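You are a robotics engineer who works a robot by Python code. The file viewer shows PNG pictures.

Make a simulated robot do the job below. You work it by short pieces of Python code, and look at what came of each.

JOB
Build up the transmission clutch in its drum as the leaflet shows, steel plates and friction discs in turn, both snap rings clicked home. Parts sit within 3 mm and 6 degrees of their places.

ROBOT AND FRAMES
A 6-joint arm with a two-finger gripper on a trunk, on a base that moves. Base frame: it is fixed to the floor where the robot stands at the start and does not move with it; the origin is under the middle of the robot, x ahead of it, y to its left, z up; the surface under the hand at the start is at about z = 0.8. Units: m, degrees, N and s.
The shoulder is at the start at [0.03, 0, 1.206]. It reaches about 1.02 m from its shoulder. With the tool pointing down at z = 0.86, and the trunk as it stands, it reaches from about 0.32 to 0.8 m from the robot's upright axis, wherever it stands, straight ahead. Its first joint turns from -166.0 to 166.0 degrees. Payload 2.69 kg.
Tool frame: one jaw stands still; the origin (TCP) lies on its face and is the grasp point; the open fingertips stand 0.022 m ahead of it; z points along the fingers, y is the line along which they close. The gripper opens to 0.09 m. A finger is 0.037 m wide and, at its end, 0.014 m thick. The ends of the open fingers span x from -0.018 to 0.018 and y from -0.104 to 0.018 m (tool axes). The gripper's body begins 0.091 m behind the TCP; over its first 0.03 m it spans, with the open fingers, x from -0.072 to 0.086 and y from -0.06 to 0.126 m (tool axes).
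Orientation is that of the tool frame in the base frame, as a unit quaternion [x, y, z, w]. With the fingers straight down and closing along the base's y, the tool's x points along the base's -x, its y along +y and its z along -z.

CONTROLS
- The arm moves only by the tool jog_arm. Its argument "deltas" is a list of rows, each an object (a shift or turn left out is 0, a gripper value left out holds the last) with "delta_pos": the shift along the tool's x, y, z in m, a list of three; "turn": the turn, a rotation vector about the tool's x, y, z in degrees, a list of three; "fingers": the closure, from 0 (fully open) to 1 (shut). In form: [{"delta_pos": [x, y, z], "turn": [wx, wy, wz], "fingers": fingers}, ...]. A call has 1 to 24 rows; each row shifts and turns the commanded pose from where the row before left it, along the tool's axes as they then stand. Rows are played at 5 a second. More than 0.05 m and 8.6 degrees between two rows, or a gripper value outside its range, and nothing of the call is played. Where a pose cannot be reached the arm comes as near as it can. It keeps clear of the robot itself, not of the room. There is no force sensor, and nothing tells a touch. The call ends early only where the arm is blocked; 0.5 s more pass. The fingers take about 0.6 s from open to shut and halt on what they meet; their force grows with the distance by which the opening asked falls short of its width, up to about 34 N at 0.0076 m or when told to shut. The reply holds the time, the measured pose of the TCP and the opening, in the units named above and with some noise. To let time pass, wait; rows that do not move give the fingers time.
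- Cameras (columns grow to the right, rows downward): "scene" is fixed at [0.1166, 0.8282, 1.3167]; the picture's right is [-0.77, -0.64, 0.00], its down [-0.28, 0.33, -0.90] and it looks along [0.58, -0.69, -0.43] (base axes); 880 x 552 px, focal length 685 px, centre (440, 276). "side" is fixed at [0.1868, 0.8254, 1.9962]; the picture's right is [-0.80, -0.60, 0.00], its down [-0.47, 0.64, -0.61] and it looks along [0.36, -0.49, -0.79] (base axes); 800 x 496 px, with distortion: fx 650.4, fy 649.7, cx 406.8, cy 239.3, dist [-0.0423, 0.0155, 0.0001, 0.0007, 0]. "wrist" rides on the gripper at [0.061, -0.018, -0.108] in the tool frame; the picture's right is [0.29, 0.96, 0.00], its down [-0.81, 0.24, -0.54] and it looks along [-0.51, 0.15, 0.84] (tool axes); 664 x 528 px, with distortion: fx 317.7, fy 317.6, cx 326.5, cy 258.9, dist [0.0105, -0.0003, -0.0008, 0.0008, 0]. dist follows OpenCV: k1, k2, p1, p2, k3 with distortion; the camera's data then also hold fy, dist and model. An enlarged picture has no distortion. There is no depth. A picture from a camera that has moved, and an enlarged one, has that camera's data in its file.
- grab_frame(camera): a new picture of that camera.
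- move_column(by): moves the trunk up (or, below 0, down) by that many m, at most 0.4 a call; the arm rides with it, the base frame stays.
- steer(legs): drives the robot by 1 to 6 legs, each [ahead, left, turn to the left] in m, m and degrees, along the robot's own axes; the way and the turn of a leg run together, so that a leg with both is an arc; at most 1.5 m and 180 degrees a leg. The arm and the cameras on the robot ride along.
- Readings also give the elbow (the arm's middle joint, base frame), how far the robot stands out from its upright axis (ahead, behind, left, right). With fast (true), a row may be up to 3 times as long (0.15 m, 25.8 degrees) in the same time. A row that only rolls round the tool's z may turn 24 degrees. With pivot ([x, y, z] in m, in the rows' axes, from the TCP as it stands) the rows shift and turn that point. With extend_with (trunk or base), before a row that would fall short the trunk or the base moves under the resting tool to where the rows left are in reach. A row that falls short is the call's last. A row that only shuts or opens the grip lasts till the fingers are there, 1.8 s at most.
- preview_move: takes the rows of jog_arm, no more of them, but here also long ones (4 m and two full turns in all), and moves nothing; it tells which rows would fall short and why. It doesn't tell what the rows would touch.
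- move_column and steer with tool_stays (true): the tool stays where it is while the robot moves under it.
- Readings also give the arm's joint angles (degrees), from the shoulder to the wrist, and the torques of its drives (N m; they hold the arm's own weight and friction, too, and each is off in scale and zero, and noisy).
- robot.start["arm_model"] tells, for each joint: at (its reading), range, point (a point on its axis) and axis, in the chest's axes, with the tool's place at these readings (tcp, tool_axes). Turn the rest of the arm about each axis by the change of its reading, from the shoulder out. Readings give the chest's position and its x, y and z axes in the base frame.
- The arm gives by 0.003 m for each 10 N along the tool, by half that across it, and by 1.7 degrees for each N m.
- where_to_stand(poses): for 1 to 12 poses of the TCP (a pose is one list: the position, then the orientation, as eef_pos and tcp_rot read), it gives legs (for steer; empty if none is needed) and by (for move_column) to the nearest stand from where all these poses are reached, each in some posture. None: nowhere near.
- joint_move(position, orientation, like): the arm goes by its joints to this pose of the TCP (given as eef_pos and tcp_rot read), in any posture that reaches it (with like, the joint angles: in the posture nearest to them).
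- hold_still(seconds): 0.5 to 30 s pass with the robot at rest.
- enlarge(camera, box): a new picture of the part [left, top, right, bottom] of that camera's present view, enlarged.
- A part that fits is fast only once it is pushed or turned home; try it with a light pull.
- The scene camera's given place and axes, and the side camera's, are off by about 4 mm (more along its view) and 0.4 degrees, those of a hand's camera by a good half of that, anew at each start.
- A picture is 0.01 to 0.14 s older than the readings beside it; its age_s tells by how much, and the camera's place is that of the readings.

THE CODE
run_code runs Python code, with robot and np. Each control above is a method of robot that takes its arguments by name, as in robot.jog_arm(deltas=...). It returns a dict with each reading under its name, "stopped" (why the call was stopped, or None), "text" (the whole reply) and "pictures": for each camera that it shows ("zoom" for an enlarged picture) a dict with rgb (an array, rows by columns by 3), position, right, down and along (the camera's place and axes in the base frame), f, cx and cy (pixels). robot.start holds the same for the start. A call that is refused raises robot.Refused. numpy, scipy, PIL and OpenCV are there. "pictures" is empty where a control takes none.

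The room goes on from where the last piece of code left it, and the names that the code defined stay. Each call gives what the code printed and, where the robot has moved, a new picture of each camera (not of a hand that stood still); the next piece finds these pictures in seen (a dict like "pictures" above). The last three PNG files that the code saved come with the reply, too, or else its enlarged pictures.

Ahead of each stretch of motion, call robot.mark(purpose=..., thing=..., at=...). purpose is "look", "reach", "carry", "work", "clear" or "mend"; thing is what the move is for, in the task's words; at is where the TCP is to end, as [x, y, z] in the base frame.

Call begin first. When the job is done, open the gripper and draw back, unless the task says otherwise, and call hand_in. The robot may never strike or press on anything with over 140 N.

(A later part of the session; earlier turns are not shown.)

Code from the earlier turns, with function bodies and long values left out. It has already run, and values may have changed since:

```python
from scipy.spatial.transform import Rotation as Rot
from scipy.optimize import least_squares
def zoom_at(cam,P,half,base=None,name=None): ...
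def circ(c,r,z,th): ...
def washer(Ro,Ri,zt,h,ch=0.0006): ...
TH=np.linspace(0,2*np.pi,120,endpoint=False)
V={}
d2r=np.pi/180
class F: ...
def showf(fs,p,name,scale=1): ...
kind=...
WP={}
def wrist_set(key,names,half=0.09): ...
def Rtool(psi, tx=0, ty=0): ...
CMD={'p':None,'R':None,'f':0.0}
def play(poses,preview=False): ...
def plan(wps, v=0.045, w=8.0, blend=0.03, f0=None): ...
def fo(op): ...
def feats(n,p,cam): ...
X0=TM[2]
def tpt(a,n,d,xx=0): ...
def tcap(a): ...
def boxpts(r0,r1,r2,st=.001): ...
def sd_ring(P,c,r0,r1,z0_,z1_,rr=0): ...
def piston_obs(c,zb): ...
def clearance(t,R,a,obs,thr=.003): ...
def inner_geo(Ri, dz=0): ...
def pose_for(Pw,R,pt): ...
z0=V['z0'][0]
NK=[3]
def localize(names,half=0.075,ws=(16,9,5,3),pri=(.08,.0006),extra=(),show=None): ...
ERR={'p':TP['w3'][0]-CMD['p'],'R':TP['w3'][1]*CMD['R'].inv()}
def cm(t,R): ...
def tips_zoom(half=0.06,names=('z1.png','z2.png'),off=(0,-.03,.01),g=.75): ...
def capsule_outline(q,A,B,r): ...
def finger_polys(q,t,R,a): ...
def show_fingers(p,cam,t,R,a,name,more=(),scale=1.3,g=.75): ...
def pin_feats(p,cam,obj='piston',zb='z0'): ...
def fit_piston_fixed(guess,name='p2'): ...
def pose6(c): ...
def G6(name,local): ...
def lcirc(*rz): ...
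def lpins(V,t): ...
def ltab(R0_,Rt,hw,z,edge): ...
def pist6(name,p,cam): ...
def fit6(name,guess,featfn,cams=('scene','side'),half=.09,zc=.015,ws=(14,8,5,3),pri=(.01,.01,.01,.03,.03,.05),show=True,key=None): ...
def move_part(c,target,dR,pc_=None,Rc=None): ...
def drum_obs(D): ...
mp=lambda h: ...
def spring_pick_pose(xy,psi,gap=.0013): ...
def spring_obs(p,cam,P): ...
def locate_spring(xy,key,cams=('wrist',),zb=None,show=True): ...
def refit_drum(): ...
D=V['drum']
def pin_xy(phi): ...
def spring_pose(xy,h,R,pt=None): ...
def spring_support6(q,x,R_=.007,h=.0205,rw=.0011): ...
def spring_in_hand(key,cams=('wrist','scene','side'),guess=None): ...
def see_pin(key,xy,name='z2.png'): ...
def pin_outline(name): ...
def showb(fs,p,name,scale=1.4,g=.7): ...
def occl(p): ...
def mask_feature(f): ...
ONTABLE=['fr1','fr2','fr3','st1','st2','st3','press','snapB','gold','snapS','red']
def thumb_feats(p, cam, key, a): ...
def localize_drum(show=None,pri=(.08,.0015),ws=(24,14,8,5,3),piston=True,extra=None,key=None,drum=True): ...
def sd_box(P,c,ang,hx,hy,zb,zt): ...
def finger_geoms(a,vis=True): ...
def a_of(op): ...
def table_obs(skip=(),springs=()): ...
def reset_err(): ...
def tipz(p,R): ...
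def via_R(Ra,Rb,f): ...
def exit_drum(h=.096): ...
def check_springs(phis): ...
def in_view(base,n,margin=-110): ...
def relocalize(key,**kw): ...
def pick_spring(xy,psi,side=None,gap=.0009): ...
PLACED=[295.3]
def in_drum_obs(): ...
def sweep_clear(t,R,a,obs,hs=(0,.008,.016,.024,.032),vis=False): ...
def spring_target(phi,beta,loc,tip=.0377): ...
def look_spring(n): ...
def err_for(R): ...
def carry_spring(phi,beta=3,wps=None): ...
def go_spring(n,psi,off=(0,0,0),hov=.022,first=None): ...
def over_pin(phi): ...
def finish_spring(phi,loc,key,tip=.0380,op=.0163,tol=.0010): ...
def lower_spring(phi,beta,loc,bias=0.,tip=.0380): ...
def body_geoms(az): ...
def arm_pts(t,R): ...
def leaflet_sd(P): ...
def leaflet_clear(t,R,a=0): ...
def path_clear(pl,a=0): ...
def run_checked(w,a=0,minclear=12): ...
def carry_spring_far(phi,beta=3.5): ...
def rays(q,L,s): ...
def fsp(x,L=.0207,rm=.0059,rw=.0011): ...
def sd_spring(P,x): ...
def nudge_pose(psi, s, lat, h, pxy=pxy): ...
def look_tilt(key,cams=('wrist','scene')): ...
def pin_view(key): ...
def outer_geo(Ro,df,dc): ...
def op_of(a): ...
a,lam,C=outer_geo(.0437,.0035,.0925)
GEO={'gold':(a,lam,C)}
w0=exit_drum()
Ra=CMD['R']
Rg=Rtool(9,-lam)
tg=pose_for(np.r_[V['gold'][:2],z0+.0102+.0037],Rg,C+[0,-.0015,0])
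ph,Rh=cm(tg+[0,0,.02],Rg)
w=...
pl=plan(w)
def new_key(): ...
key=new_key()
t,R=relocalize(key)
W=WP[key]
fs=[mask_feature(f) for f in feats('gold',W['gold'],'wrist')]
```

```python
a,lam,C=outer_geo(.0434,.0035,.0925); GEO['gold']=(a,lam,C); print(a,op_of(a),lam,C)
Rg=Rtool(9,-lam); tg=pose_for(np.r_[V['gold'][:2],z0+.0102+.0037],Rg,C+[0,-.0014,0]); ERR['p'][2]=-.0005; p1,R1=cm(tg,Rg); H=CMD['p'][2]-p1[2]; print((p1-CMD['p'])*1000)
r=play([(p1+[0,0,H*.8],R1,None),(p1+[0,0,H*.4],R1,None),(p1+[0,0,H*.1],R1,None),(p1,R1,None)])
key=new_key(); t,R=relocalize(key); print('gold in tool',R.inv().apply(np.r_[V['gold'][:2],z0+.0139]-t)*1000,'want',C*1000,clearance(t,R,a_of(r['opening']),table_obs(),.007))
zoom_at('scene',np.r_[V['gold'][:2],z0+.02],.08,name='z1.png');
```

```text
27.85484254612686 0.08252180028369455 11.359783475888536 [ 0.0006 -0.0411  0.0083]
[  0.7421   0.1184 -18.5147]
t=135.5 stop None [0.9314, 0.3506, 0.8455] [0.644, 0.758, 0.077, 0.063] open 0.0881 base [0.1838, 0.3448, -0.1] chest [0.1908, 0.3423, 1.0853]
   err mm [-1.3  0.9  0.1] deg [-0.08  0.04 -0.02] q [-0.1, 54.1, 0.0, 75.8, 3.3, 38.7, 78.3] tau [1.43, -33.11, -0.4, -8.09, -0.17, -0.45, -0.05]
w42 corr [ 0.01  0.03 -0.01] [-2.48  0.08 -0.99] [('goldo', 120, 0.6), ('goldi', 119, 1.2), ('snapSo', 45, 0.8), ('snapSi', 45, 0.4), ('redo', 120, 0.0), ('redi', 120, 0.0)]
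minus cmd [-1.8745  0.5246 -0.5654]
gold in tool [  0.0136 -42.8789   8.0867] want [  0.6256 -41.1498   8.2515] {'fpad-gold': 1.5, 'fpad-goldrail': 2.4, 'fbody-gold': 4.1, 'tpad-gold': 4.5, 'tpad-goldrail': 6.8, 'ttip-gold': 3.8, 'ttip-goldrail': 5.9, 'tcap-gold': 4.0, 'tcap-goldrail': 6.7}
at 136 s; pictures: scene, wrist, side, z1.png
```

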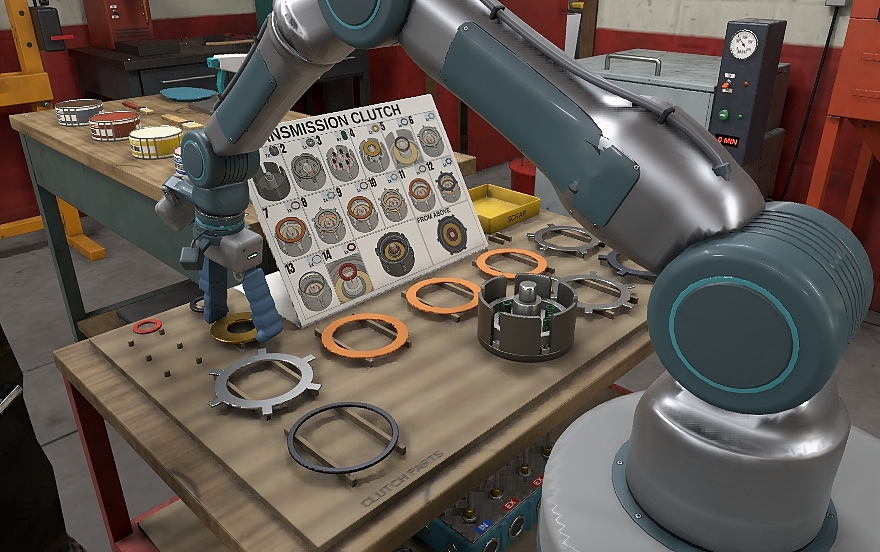

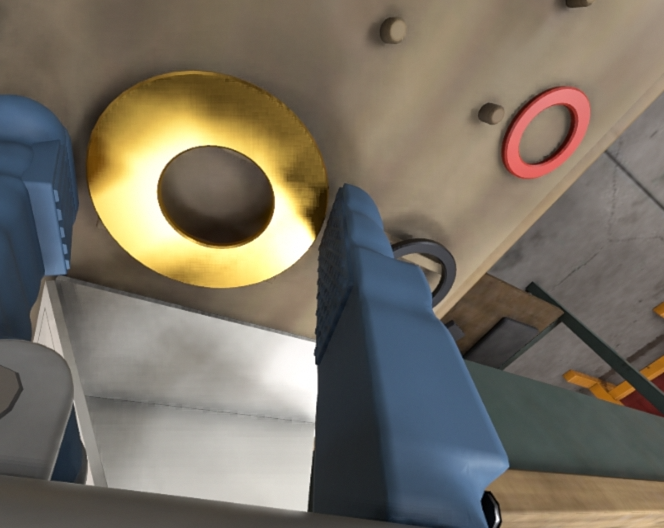

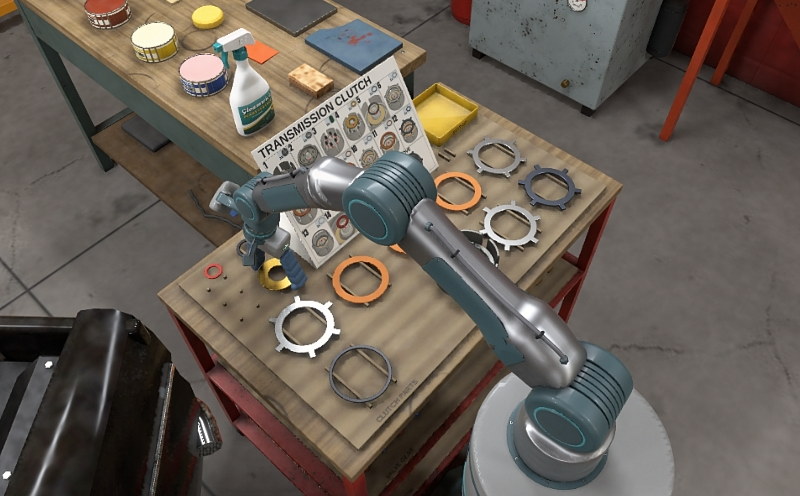

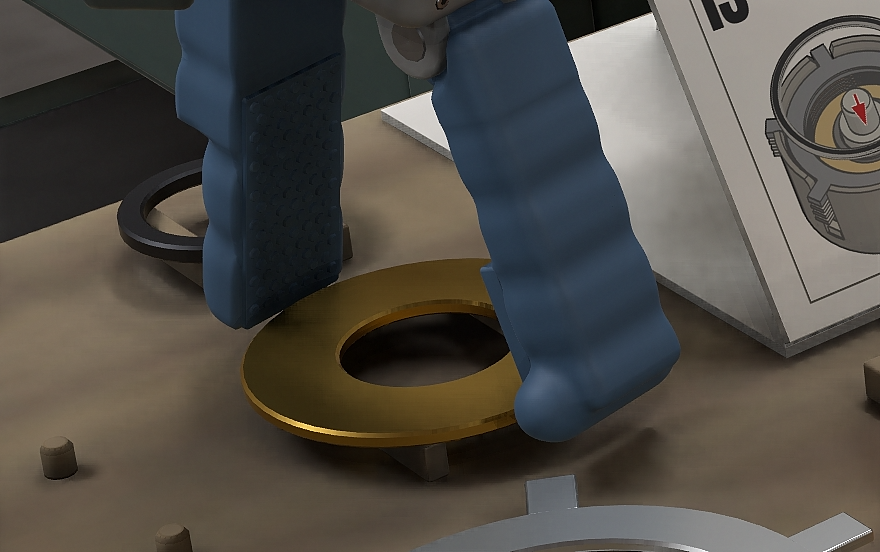

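```python
r=play([(CMD['p'],CMD['R'],fo(.077))]); print(r['opening'])
def ring6(n):
    dim,zb,k=kind[n]
    def fn(name,p,cam):
        out=[]
        for o in(0,1):
            out.append(F(p,cam,G6(name,lambda V,t,o=o:np.stack([circ((0,0),r_,z_,t) for r_,z_ in washer(V[dim][0],V[dim][1],V[dim][2],V[dim][2])[o]])),TH,k,-1 if o else 1,tag=n+'oi'[o]))
        return [mask_feature(f) for f in out] if cam=='wrist' else out
    return fn
print(kind)
if .0795<r['opening']<.085:
    robot.mark(purpose='carry',thing='gold spring retainer',at=[float(v) for v in np.r_[D[:2],z0+.085]])
    p1=CMD['p'].copy(); r=play([(p1+[0,0,.003],CMD['R'],None),(p1+[-.001,.001,.012],CMD['R'],None),(p1+[-.004,.003,.026],CMD['R'],None)])
    ONTABLE.remove('gold'); key=new_key(); t,R=relocalize(key)
    c,fs,pics=fit6('hg',np.r_[t+R.apply(C)-[0,0,.0037],0,0,0],ring6('gold'),cams=('scene','side','wrist'),half=.06,zc=0,key=key)
    print('in tool',R.inv().apply(c[:3]-t)*1000)
```

```text
t=136.4 stop None [0.9315, 0.3506, 0.8453] [0.644, 0.759, 0.076, 0.063] open 0.0818 base [0.1838, 0.3449, -0.1] chest [0.191, 0.3423, 1.0852]
   err mm [-1.2  0.9 -0.1] deg [-0.17  0.12  0.05] q [-0.1, 54.2, 0.0, 75.8, 3.2, 38.7, 78.4] tau [2.3, -34.01, -0.06, -8.35, -0.01, -0.44, -0.15]
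0.0818
{'fr1': ('dfr', 'zr', 'or'), 'fr2': ('dfr', 'zr', 'or'), 'fr3': ('dfr', 'zr', 'or'), 'snapB': ('dsnapB', 'zr', 'gray'), 'snapS': ('dsnapS', 'zr', 'gray'), 'red': ('dred', 'z0', 'red'), 'gold': ('dgold', 'zr', 'or'), 'press': ('dpress', 'zr', 'gray')}
t=137.4 stop None [0.9266, 0.3539, 0.8704] [0.644, 0.758, 0.077, 0.063] open 0.0818 base [0.1838, 0.3448, -0.1] chest [0.1907, 0.3424, 1.0852]
   err mm [-2.1  1.2 -1. ] deg [-0.08  0.04 -0.02] q [-0.4, 51.3, 0.0, 76.9, 3.0, 40.4, 78.9] tau [2.36, -33.55, -0.12, -8.73, -0.06, -0.28, -0.17]
w43 corr [-0.    0.01  0.01] [-1.74 -0.32 -1.03] [('snapSo', 43, 0.5), ('snapSi', 39, 0.4), ('redo', 120, 0.0), ('redi', 120, 0.0)]
minus cmd [-1.9759  1.1131 -0.4574]
hg pos [0.8894 0.3476 0.8513] h 36.8 tilt/yaw [ 0.35 -0.08  0.1 ] sig [0.14 0.13 0.15] [('goldo', 75, 0.4), ('goldi', 92, 0.8), ('goldo', 71, 0.4), ('goldi', 89, 1.0), ('goldo', 77, 1.1), ('goldi', 78, 0.7)]
in tool [ -0.1554 -40.9689  11.7703]
at 137 s; pictures: scene, wrist, side, z1.png, z2.png, z3.png
```

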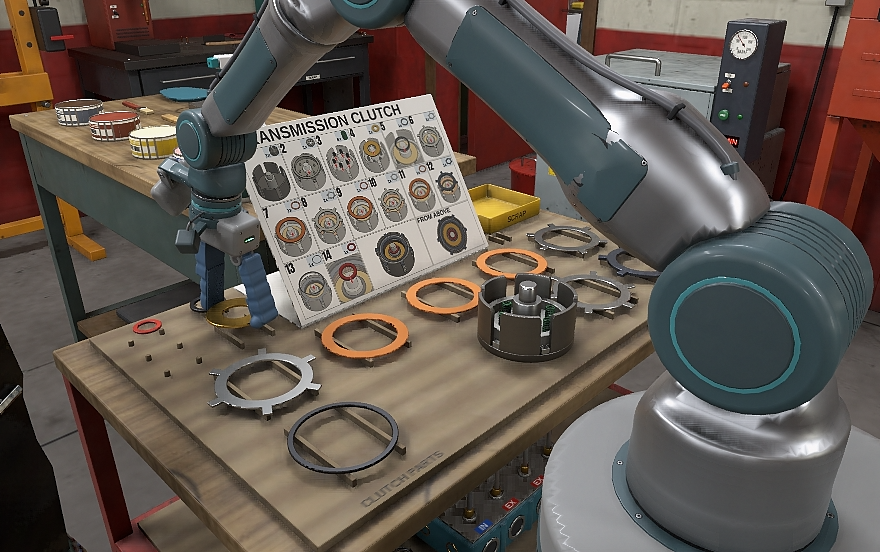

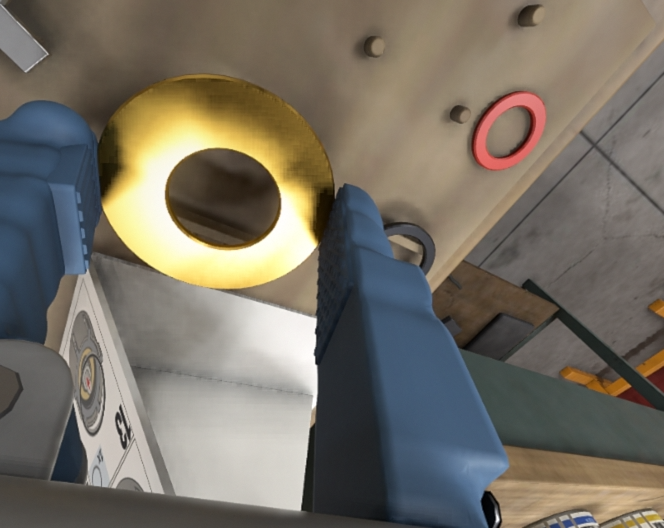

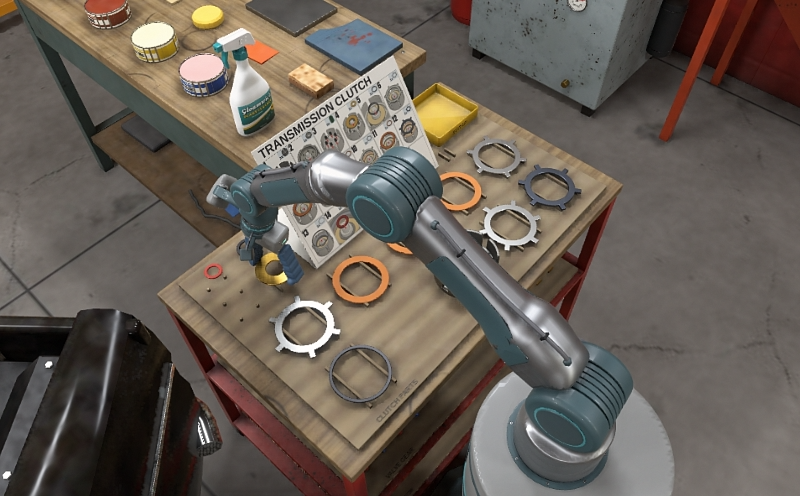

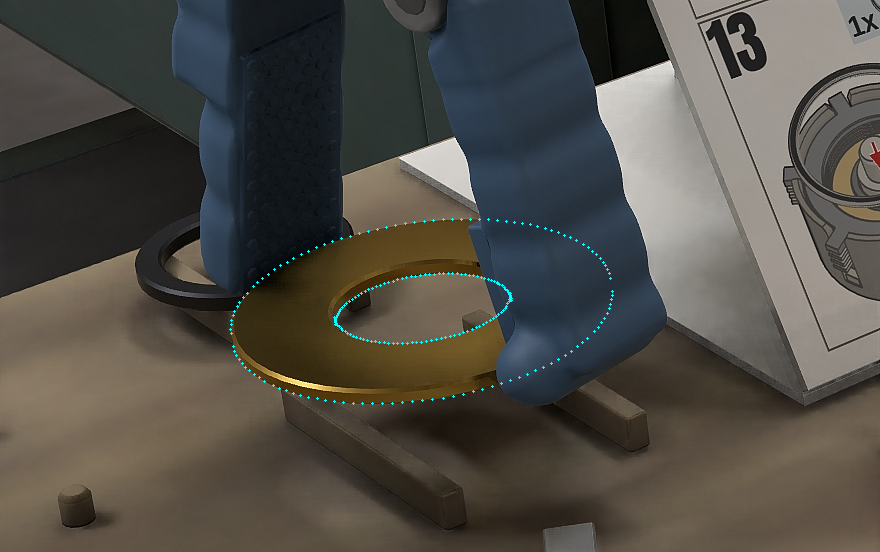

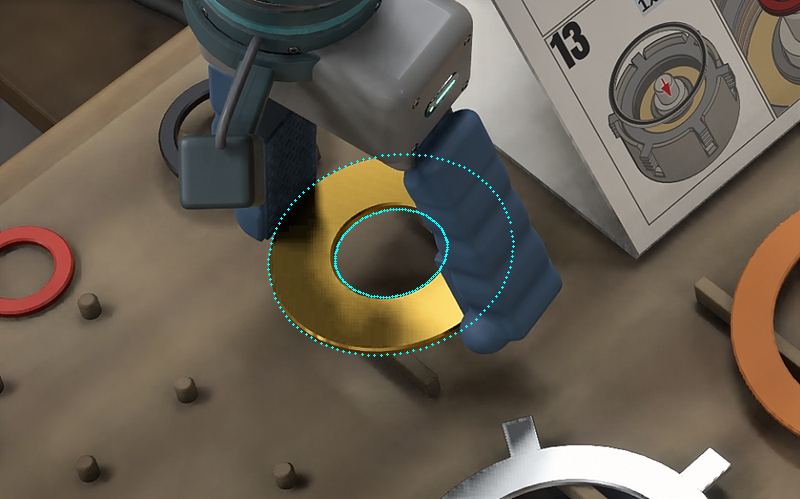

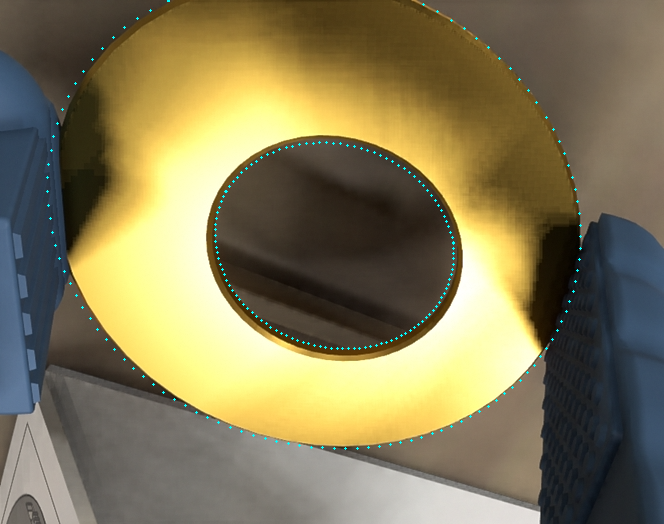

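```python
def hold_of(c,t,R):
    p_,Rp=pose6(c); return {'p':R.inv().apply(p_-t),'R':R.inv()*Rp}
def tool_for(H,pos,psi,tau=0.):
    # tool pose that puts the held part's origin at pos, its axis upright (tilted tau deg, fixed-finger side lower), tool +y heading psi
    n=H['R'].apply([0,0,1]); R=Rtool(psi,-10)
    for _ in range(3):
        nw=R.apply(n); ey=np.array([np.cos(psi*d2r),np.sin(psi*d2r),0]); want=np.array([0,0,np.cos(tau*d2r)])+np.sin(tau*d2r)*ey
        ax=np.cross(nw,want); R=Rot.from_rotvec(ax/max(np.linalg.norm(ax),1e-9)*np.arcsin(np.linalg.norm(ax)))*R
    return np.array(pos)-R.apply(H['p']),R
HG=hold_of(c,t,R); psi=-25
ERR['p']=np.array([-.0012,.003,.001])
tf,Rf=tool_for(HG,np.r_[D[:2],z0+.0585],psi,2.5); print(clearance(tf,Rf,a_of(.0818),drum_obs(D),.003))
robot.mark(purpose='carry',thing='gold spring retainer',at=[float(v) for v in tf])
th,Rh=cm(*tool_for(HG,np.r_[D[:2],z0+.071],psi,2.5)); p0=CMD['p'].copy(); Ra=CMD['R']
w=[(p0+[-.05,.012,.04],Ra,None,.035),(np.array([.74,.27,z0+.135]),via_R(Ra,Rh,.5),None),(th+[.012,.02,.036],Rh,None),(th+[0,0,.022],Rh,None,.022),(th,Rh,None,.014)]
pl=plan(w); print([(round(np.hypot(*(p_+ERR['p']+R_.apply(HG['p']))[:2]-D[:2])*1000),round(((p_+R_.apply(HG['p']))[2]-z0)*1000)) for p_,R_,_ in pl])
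r=run_checked(w,28)
def goldw(name):
    return lambda p:ring6('gold')(name,p,'wrist')
key,t,R=localize_drum(show='z1.png',piston=False)
c,fs,pics=fit6('hg',np.r_[t+R.apply(HG['p']),(R*HG['R']).as_rotvec()[:2]*0,0],ring6('gold'),cams=('wrist','scene','side'),half=.07,zc=0,key=key,show=False)
print('in tool',R.inv().apply(c[:3]-t)*1000,'off drum',(c[:2]-D[:2])*1000); showf(fs,pics[1],'z2.png'); showf(fs,pics[2],'z3.png')
```

```text
{'fbody-wall': 0.9, 'tbody-wall': -0.2, 'tcap-wall': 1.9}
[(404, 47), (389, 67), (361, 82), (322, 92), (284, 102), (246, 111), (208, 115), (167, 113), (126, 111), (85, 109), (45, 107), (15, 101), (1, 89), (0, 76), (0, 70)]
leaflet ((22, 'gray'), 0.651)
15 rows: every row is in reach
t=140.7 stop None [0.6064, 0.0712, 0.9032] [0.84, 0.537, 0.041, 0.064] open 0.0818 base [0.1838, 0.3449, -0.1] chest [0.1886, 0.3407, 1.0859]
   err mm [-0.7 -0.3  0.8] deg [0.06 0.08 0.11] q [35.5, 24.6, 0.0, 123.7, 3.8, 22.9, 75.9] tau [2.1, -21.09, -0.16, -6.11, 0.03, -0.34, -0.11]
w44 corr [-0.01 -0.03  0.02] [0.35 0.35 0.09] [('fr2o', 102, 0.3), ('fr2i', 120, 0.5), ('st2o', 28, 1.9), ('st2i', 52, 3.2), ('st2t0', 8, 2.1), ('rimo', 34, 0.3), ('rimi', 43, 0.5), ('hub', 11, 2.3)]
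   tool [0.6057 0.0724 0.9034] minus cmd mm [-1.4  0.9  1. ] deg [-0.07  0.14 -0.04]
hg pos [0.571  0.0891 0.8863] h 71.8 tilt/yaw [ 1.37  2.25 -0.48] sig [0.11 0.12 0.15] [('goldo', 55, 0.5), ('goldi', 95, 0.7), ('goldo', 66, 0.7), ('goldi', 63, 0.4), ('goldo', 66, 1.1), ('goldi', 78, 1.1)]
in tool [  0.5103 -40.6706  11.0094] off drum [ 0.184  -1.6141]
at 141 s; pictures: scene, wrist, side, z1.png, z2.png, z3.png
```

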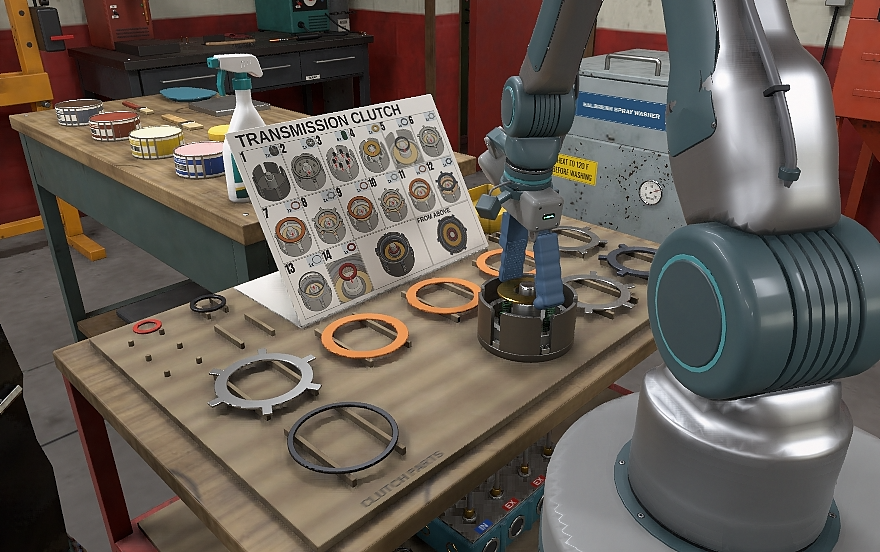

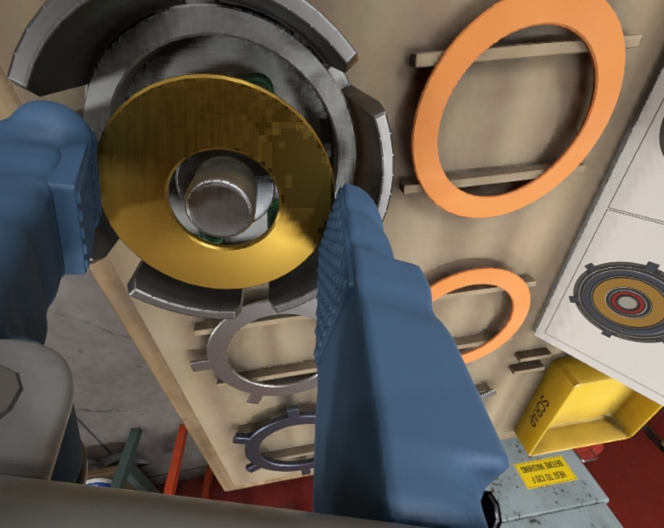

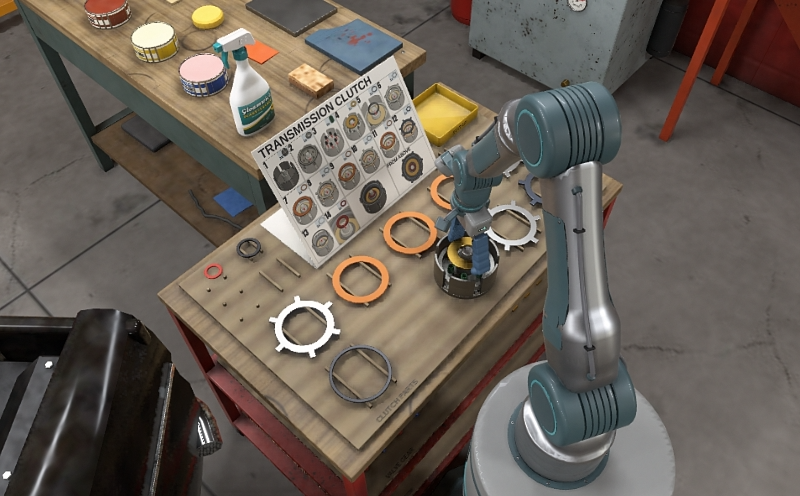

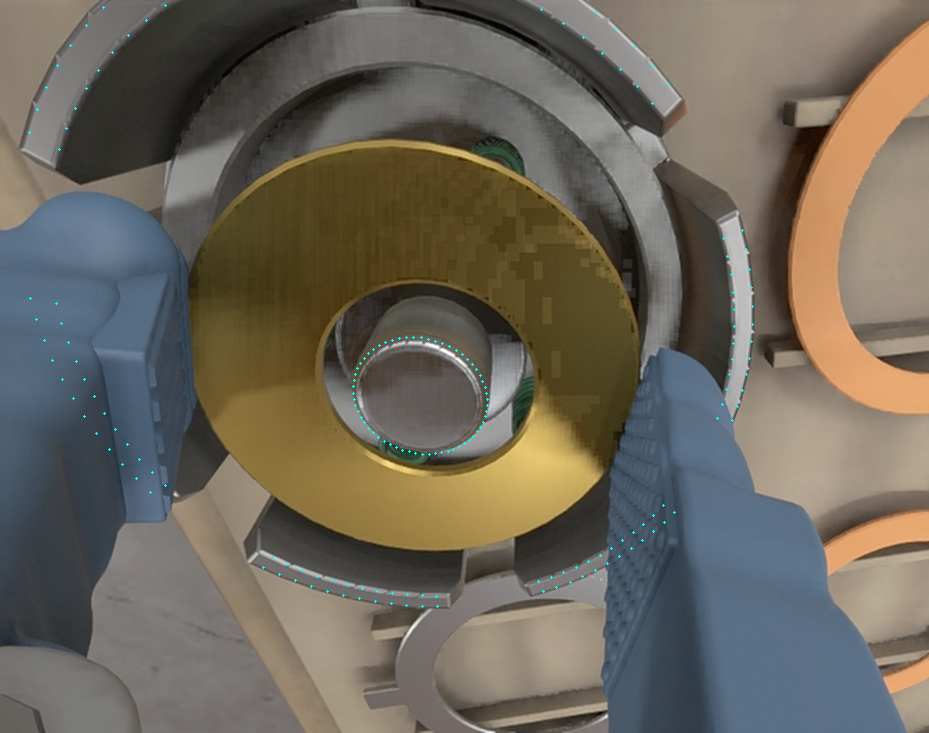

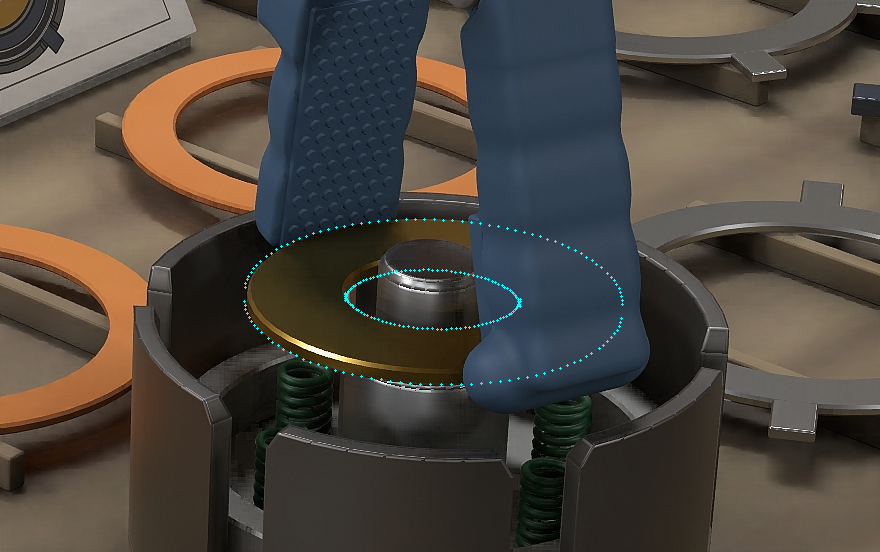

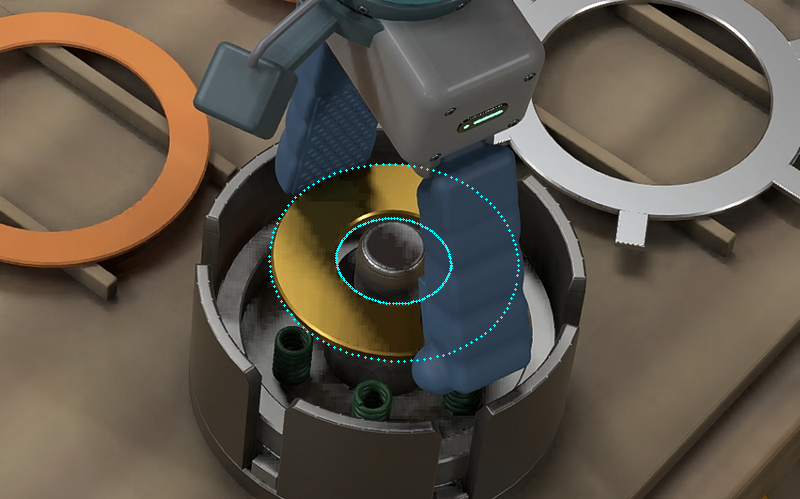

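```python
def part_over(name,featfn,H,half=.07,piston=False,extra=None,cams=('wrist','scene','side'),shows=(0,1,2)):
    key,t,R=localize_drum(piston=piston,extra=extra); Rp=R*H['R']; n=Rp.apply([0,0,1]); rv=np.cross([0,0,1],n); yaw=(Rot.from_rotvec(rv).inv()*Rp).as_rotvec()[2]
    g=np.r_[t+R.apply(H['p']),rv[:2],yaw]
    c,fs,pics=fit6(name,g,featfn,cams=cams,half=half,zc=0,key=key,show=False,ws=(10,6,4,3))
    print('   in tool',(R.inv().apply(c[:3]-t)*1000).round(1),'off drum',((c[:2]-D[:2])*1000).round(2),'| by hold',((g[:2]-D[:2])*1000).round(2),'h %.1f'%((g[2]-z0)*1000))
    for i in shows: showb(fs,pics[i],'z%d.png'%(i+1),1.2)
    return key,t,R,c,g
p1=CMD['p']+[0,.0018,-.0078]; r=play([(CMD['p']+[0,.0018,-.003],CMD['R'],None),(p1,CMD['R'],None),(p1,CMD['R'],None)])
key,t,R,c,g=part_over('hg',ring6('gold'),HG,shows=(0,2)); print(clearance(t,R,a_of(.0818),drum_obs(D),.006))
```

```text
t=142.1 stop None [0.6051, 0.0744, 0.8966] [0.841, 0.536, 0.039, 0.064] open 0.0818 base [0.1838, 0.3448, -0.1] chest [0.1885, 0.3408, 1.0859]
   err mm [-2.   1.1  2. ] deg [-0.05  0.27 -0.06] q [35.2, 25.4, 0.0, 124.1, 3.9, 21.7, 76.1] tau [1.71, -21.85, -0.3, -5.65, -0.17, -0.37, -0.09]
w45 corr [-0.    0.    0.01] [-1.09  0.13 -0.7 ] [('fr2o', 104, 0.3), ('fr2i', 120, 0.4), ('st2o', 24, 2.5), ('st2i', 43, 3.3), ('st2t0', 8, 1.8), ('rimo', 30, 0.4), ('rimi', 44, 0.3), ('hub', 19, 3.1)]
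   tool [0.6056 0.0747 0.8957] minus cmd mm [-1.5  1.4  1.1] deg [-0.03  0.11  0.  ]
hg pos [0.5706 0.0909 0.8775] h 63.0 tilt/yaw [  1.03   2.64 -34.13] sig [0.12 0.11 0.14] [('goldo', 92, 0.7), ('goldi', 91, 1.4), ('goldo', 59, 0.8), ('goldi', 59, 0.3), ('goldo', 65, 0.7), ('goldi', 59, 1.0)]
   in tool [ -0.1 -40.8  12.1] off drum [-0.17  0.16] | by hold [-0.38  0.15] h 63.3
{'fbody-wall': 1.3, 'tbody-wall': 4.2, 'tcap-wall': 1.8}
at 142 s; pictures: scene, wrist, side, z1.png, z3.png
```

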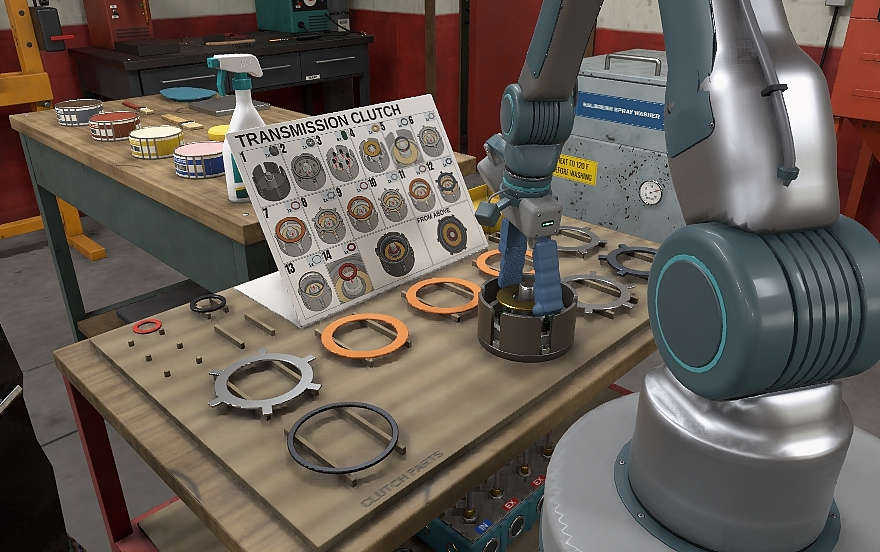

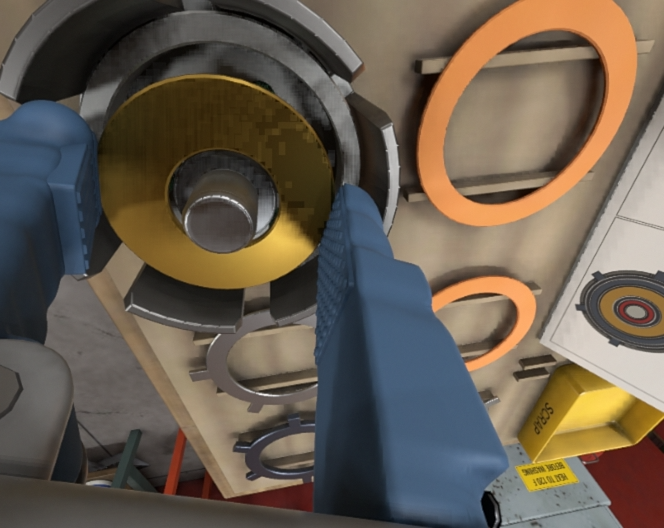

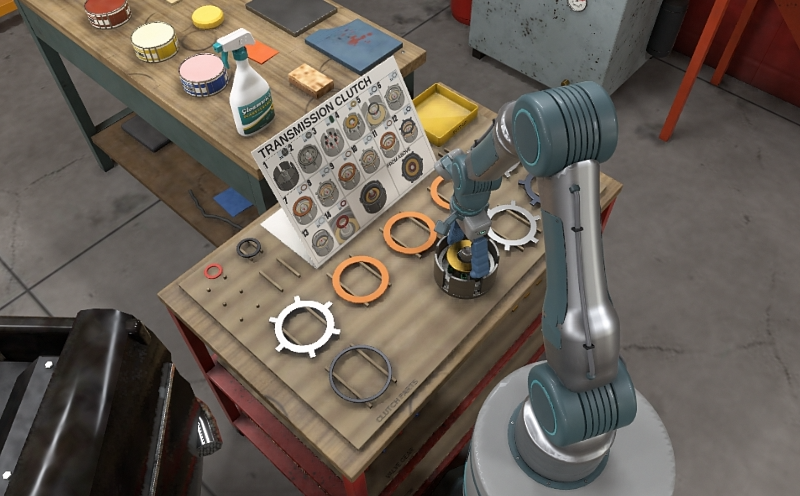

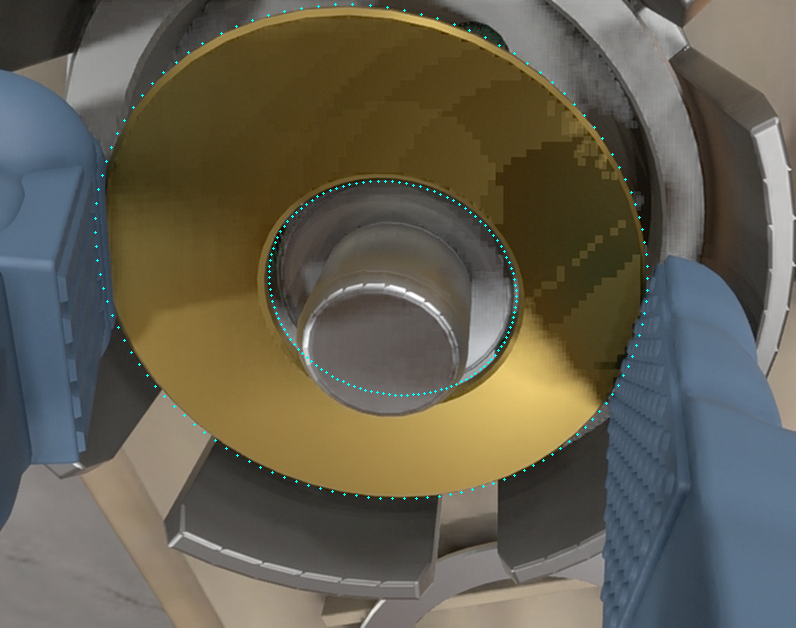

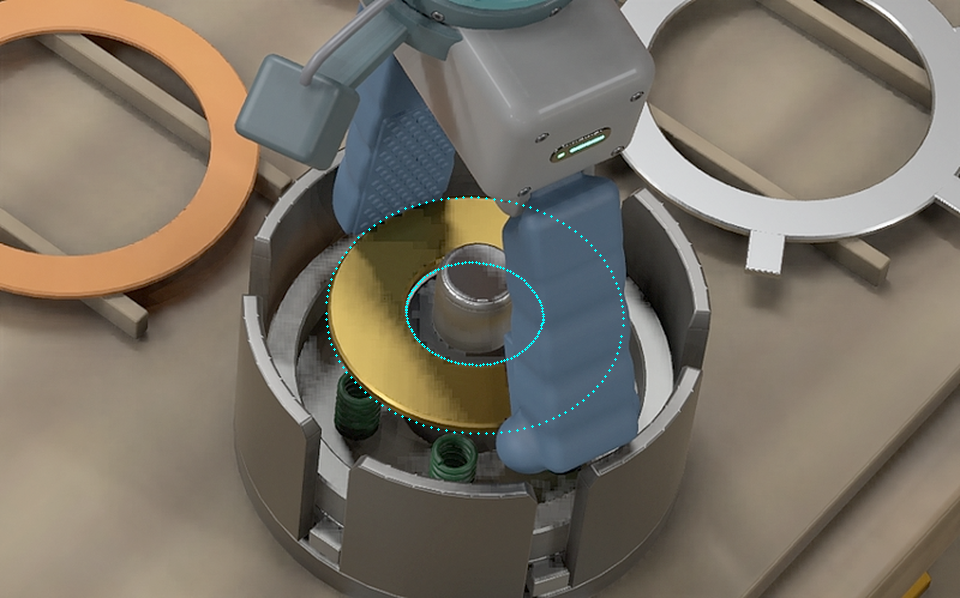

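```python
p1=CMD['p']+[.0001,0,-.0046]; r=play([(CMD['p']+[0,0,-.0025],CMD['R'],None),(p1,CMD['R'],None),(p1,CMD['R'],None)])
key,t,R,c,g=part_over('hg',ring6('gold'),HG,shows=(0,)); print(clearance(t,R,a_of(.0818),drum_obs(D),.006))
if c[2]-z0<.0600 and np.linalg.norm(c[:2]-D[:2])<.0012:
    robot.mark(purpose='clear',thing='gold spring retainer',at=[float(v) for v in CMD['p']+[0,0,.04]])
    r=play([(CMD['p'],CMD['R'],fo(.0865))])
    key,t,R=localize_drum(piston=False)
    c,fs,pics=fit6('hg',np.r_[D[:2],z0+.043,0,0,0],ring6('gold'),cams=('wrist','scene','side'),half=.07,zc=0,key=key,show=False)
    print((c[:2]-D[:2])*1000); showb(fs,pics[0],'z2.png'); showb(fs,pics[1],'z3.png')
```

```text
t=142.8 stop None [0.6066, 0.0739, 0.8922] [0.841, 0.536, 0.04, 0.063] open 0.0818 base [0.1838, 0.3449, -0.1] chest [0.1886, 0.3407, 1.0859]
   err mm [-0.6  0.6  2.2] deg [ 0.11  0.23 -0.05] q [35.2, 26.0, 0.0, 124.1, 4.1, 21.2, 75.8] tau [2.17, -21.78, -0.01, -6.18, -0.08, -0.19, -0.1]
w46 corr [0.   0.01 0.04] [-0.85  0.23 -1.06] [('fr2o', 104, 0.4), ('fr2i', 120, 0.4), ('st2o', 23, 2.3), ('st2i', 46, 2.4), ('st2t0', 8, 1.2), ('rimo', 25, 0.5), ('rimi', 43, 0.6), ('hub', 22, 2.5)]
   tool [0.606  0.0742 0.8918] minus cmd mm [-1.3  0.9  1.9] deg [-0.04  0.1   0.04]
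hg pos [0.5713 0.0903 0.8732] h 58.7 tilt/yaw [  0.86   2.64 -34.09] sig [0.1  0.1  0.14] [('goldo', 93, 0.7), ('goldi', 69, 0.8), ('goldo', 58, 0.7), ('goldi', 49, 0.5), ('goldo', 67, 0.6), ('goldi', 59, 1.2)]
   in tool [  0.  -40.6  12.6] off drum [ 0.47 -0.4 ] | by hold [-0.02 -0.39] h 59.5
{'fbody-wall': 0.9, 'tbody-wall': 0.8, 'tcap-wall': 2.2}
t=143.5 stop None [0.6062, 0.0743, 0.8911] [0.84, 0.536, 0.041, 0.065] open 0.0857 base [0.1839, 0.3448, -0.1] chest [0.1888, 0.3407, 1.086]
   err mm [-1.   1.   1.1] deg [-0.03  0.01  0.01] q [35.2, 26.0, 0.0, 124.1, 4.3, 20.9, 75.6] tau [3.04, -19.75, -0.04, -4.74, -0.33, 0.43, -0.11]
w47 corr [-0.    0.01  0.03] [ 0.04  0.67 -0.68] [('fr2o', 104, 0.4), ('fr2i', 120, 0.6), ('st2o', 14, 1.8), ('st2i', 45, 2.2), ('st2t0', 8, 1.5), ('rimo', 21, 0.5), ('rimi', 42, 0.4), ('hub', 20, 2.1)]
   tool [0.6067 0.0744 0.8917] minus cmd mm [-0.5  1.1  1.8] deg [-0.05 -0.04  0.02]
hg pos [0.5701 0.0913 0.8586] h 44.1 tilt/yaw [-0.91  0.61 -0.01] sig [0.09 0.11 0.13] [('goldo', 103, 0.2), ('goldi', 58, 1.0), ('goldo', 41, 0.7), ('goldi', 49, 0.3), ('goldo', 69, 0.8), ('goldi', 53, 0.5)]
[-0.6578  0.6288]
at 144 s; pictures: scene, wrist, side, z1.png, z2.png, z3.png
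```

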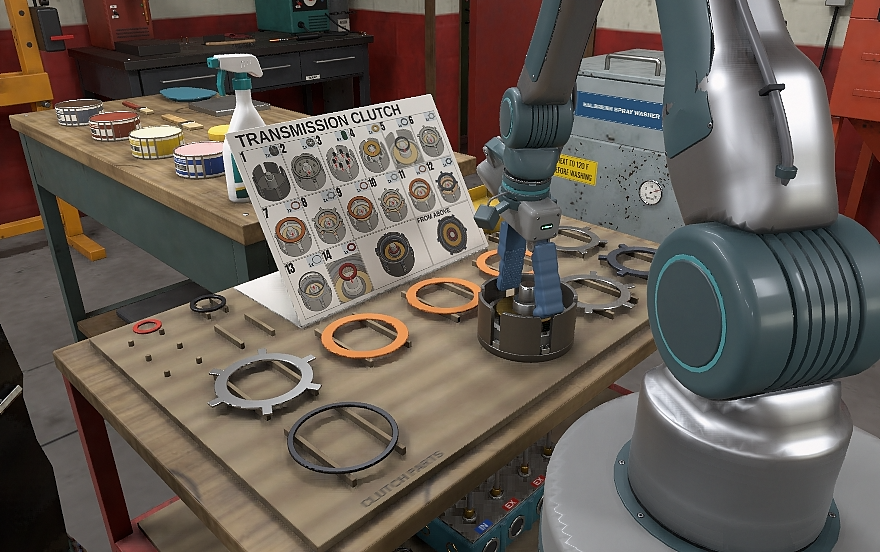

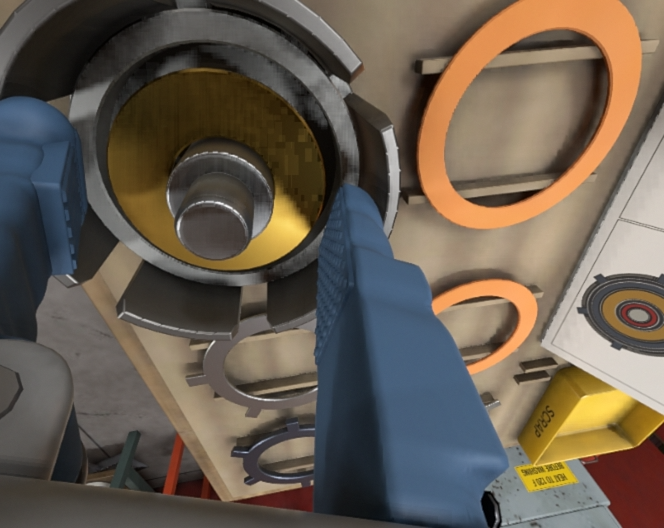

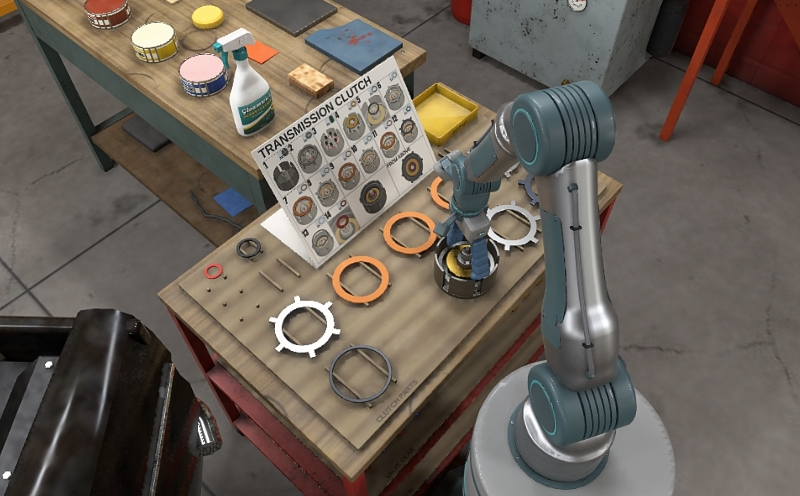

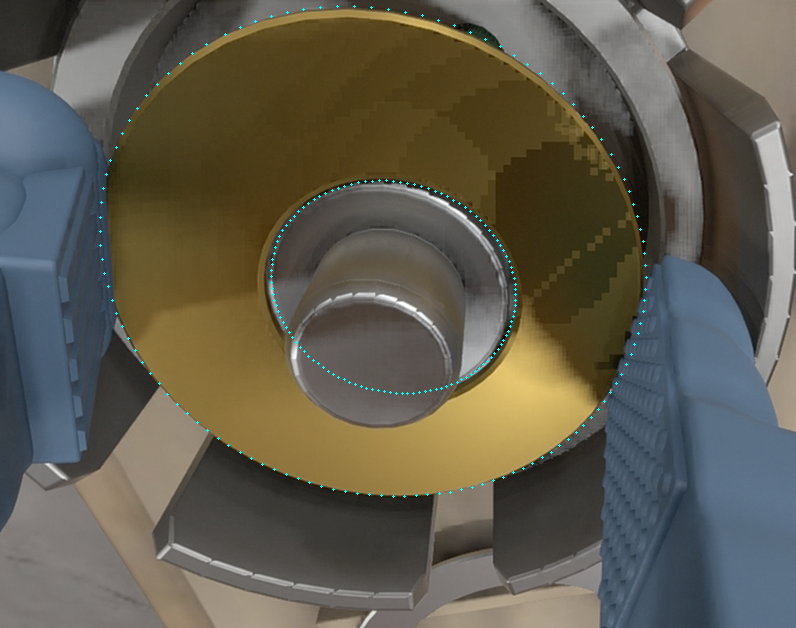

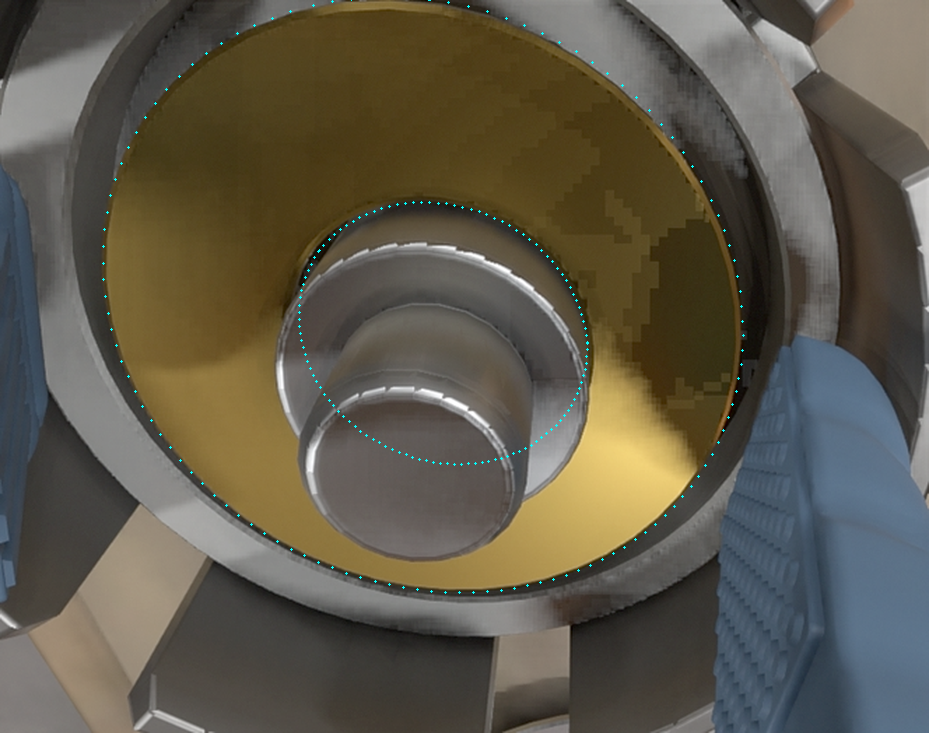

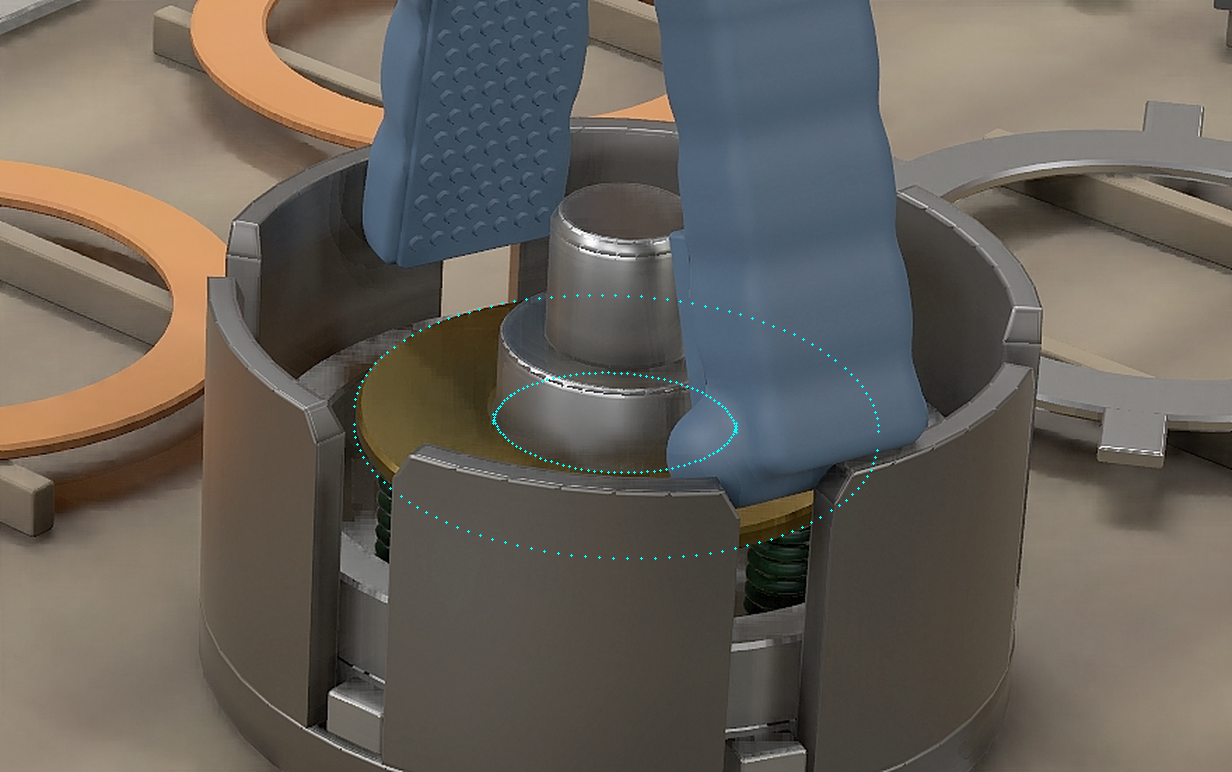

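```python
GOLD=c.copy()
def outer_shallow(Ro,hf,ht,rb=.0057,cb=(.0012,.0948)):
    # fixed tip hf and thumb's lowest point ht below the ring's top; returns thumb angle, lean, ring's top centre in tool
    def geo(a,lam):
        u=np.array([0,np.cos(lam),np.sin(lam)]); dn=np.array([0,-np.sin(lam),np.cos(lam)])
        Fc=np.array([X0,.0014,.0203-hf/np.cos(lam)]); B=tpt(a,*cb); return Fc,B,u,dn
    def f(x):
        Fc,B,u,dn=geo(*x); dv=rb-ht
        return [((B-Fc)@dn+rb-ht)*1000,((Fc-B)@u-np.sqrt(rb**2-max(dv,0)**2)-2*Ro)*1000]
    s=least_squares(f,[10,.1]); Fc,B,u,dn=geo(*s.x); return s.x[0],s.x[1]/d2r,Fc-Ro*u
a,lam,C=outer_shallow(.0264,.0033,.0055); print(a,op_of(a),lam,C*1000); GEO['snapS']=(a,lam,C)
for psi in(-20,-5,10,20,30,45,60,85.3,100,130,175.3):
    R=Rtool(psi,-lam); t=pose_for(np.r_[V['snapS'][:2],z0+.0102+.0044],R,C+[0,-.0012,0]); print(psi,t.round(3),leaflet_clear(t,R,a+4),leaflet_clear(t+[0,0,.02],R,a+4),clearance(t,R,a,table_obs(['snapS']),.004))
```

```text
6.98708757309093 0.05033412796159859 7.5120792219689 [  0.6256 -24.7734  13.52  ]
-20 [1.015 0.324 0.846] (15, 'housing', 0.769) (16, 'housing', 0.769) {'fpad-snapSrail': 1.3, 'tpad-snapSrail': 3.6, 'ttip-snapSrail': -0.0, 'tcap-snapSrail': 1.6}
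-5 [1.017 0.33  0.846] (14, 'housing', 0.769) (14, 'housing', 0.769) {'ttip-snapSrail': 2.6}
10 [1.017 0.336 0.846] (12, 'housing', 0.769) (12, 'housing', 0.77) {'fpad-snapSrail': 1.3, 'tpad-snapSrail': 3.6, 'ttip-snapSrail': 0.0, 'tcap-snapSrail': 1.7}
20 [1.016 0.34  0.846] (11, 'housing', 0.77) (11, 'housing', 0.77) {'fpad-snapSrail': 1.3, 'tpad-snapSrail': 3.6, 'ttip-snapSrail': -0.6, 'tcap-snapSrail': 0.8}
30 [1.014 0.344 0.846] (10, 'housing', 0.77) (10, 'housing', 0.771) {'fpad-snapSrail': 1.3, 'tpad-snapSrail': 3.6, 'ttip-snapSrail': -0.7, 'tcap-snapSrail': 0.5}
45 [1.01  0.349 0.846] (8, 'housing', 0.772) (9, 'housing', 0.772) {'fpad-snapSrail': 1.3, 'tpad-snapSrail': 3.6, 'ttip-snapSrail': -0.4, 'tcap-snapSrail': 1.0}
60 [1.005 0.353 0.846] (7, 'housing', 0.773) (8, 'housing', 0.774) {'fpad-snapSrail': 2.2, 'tpad-snapSrail': 3.6, 'ttip-snapSrail': 1.0, 'tcap-snapSrail': 2.7}
85.3 [0.995 0.356 0.846] (7, 'housing', 0.776) (7, 'housing', 0.777) {}
100 [0.989 0.356 0.846] (7, 'housing', 0.778) (8, 'housing', 0.778) {}
130 [0.978 0.351 0.846] (-2, 'wcam', 0.781) (-2, 'wcam', 0.782) {'fpad-snapSrail': 1.3, 'tpad-snapSrail': 3.6, 'ttip-snapSrail': -0.7, 'tcap-snapSrail': 0.7}
175.3 [0.969 0.335 0.846] (14, 'housing', 0.783) (14, 'housing', 0.784) {'ttip-snapSrail': 2.7}
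at 144 s; pictures: none, as the robot has not moved
```

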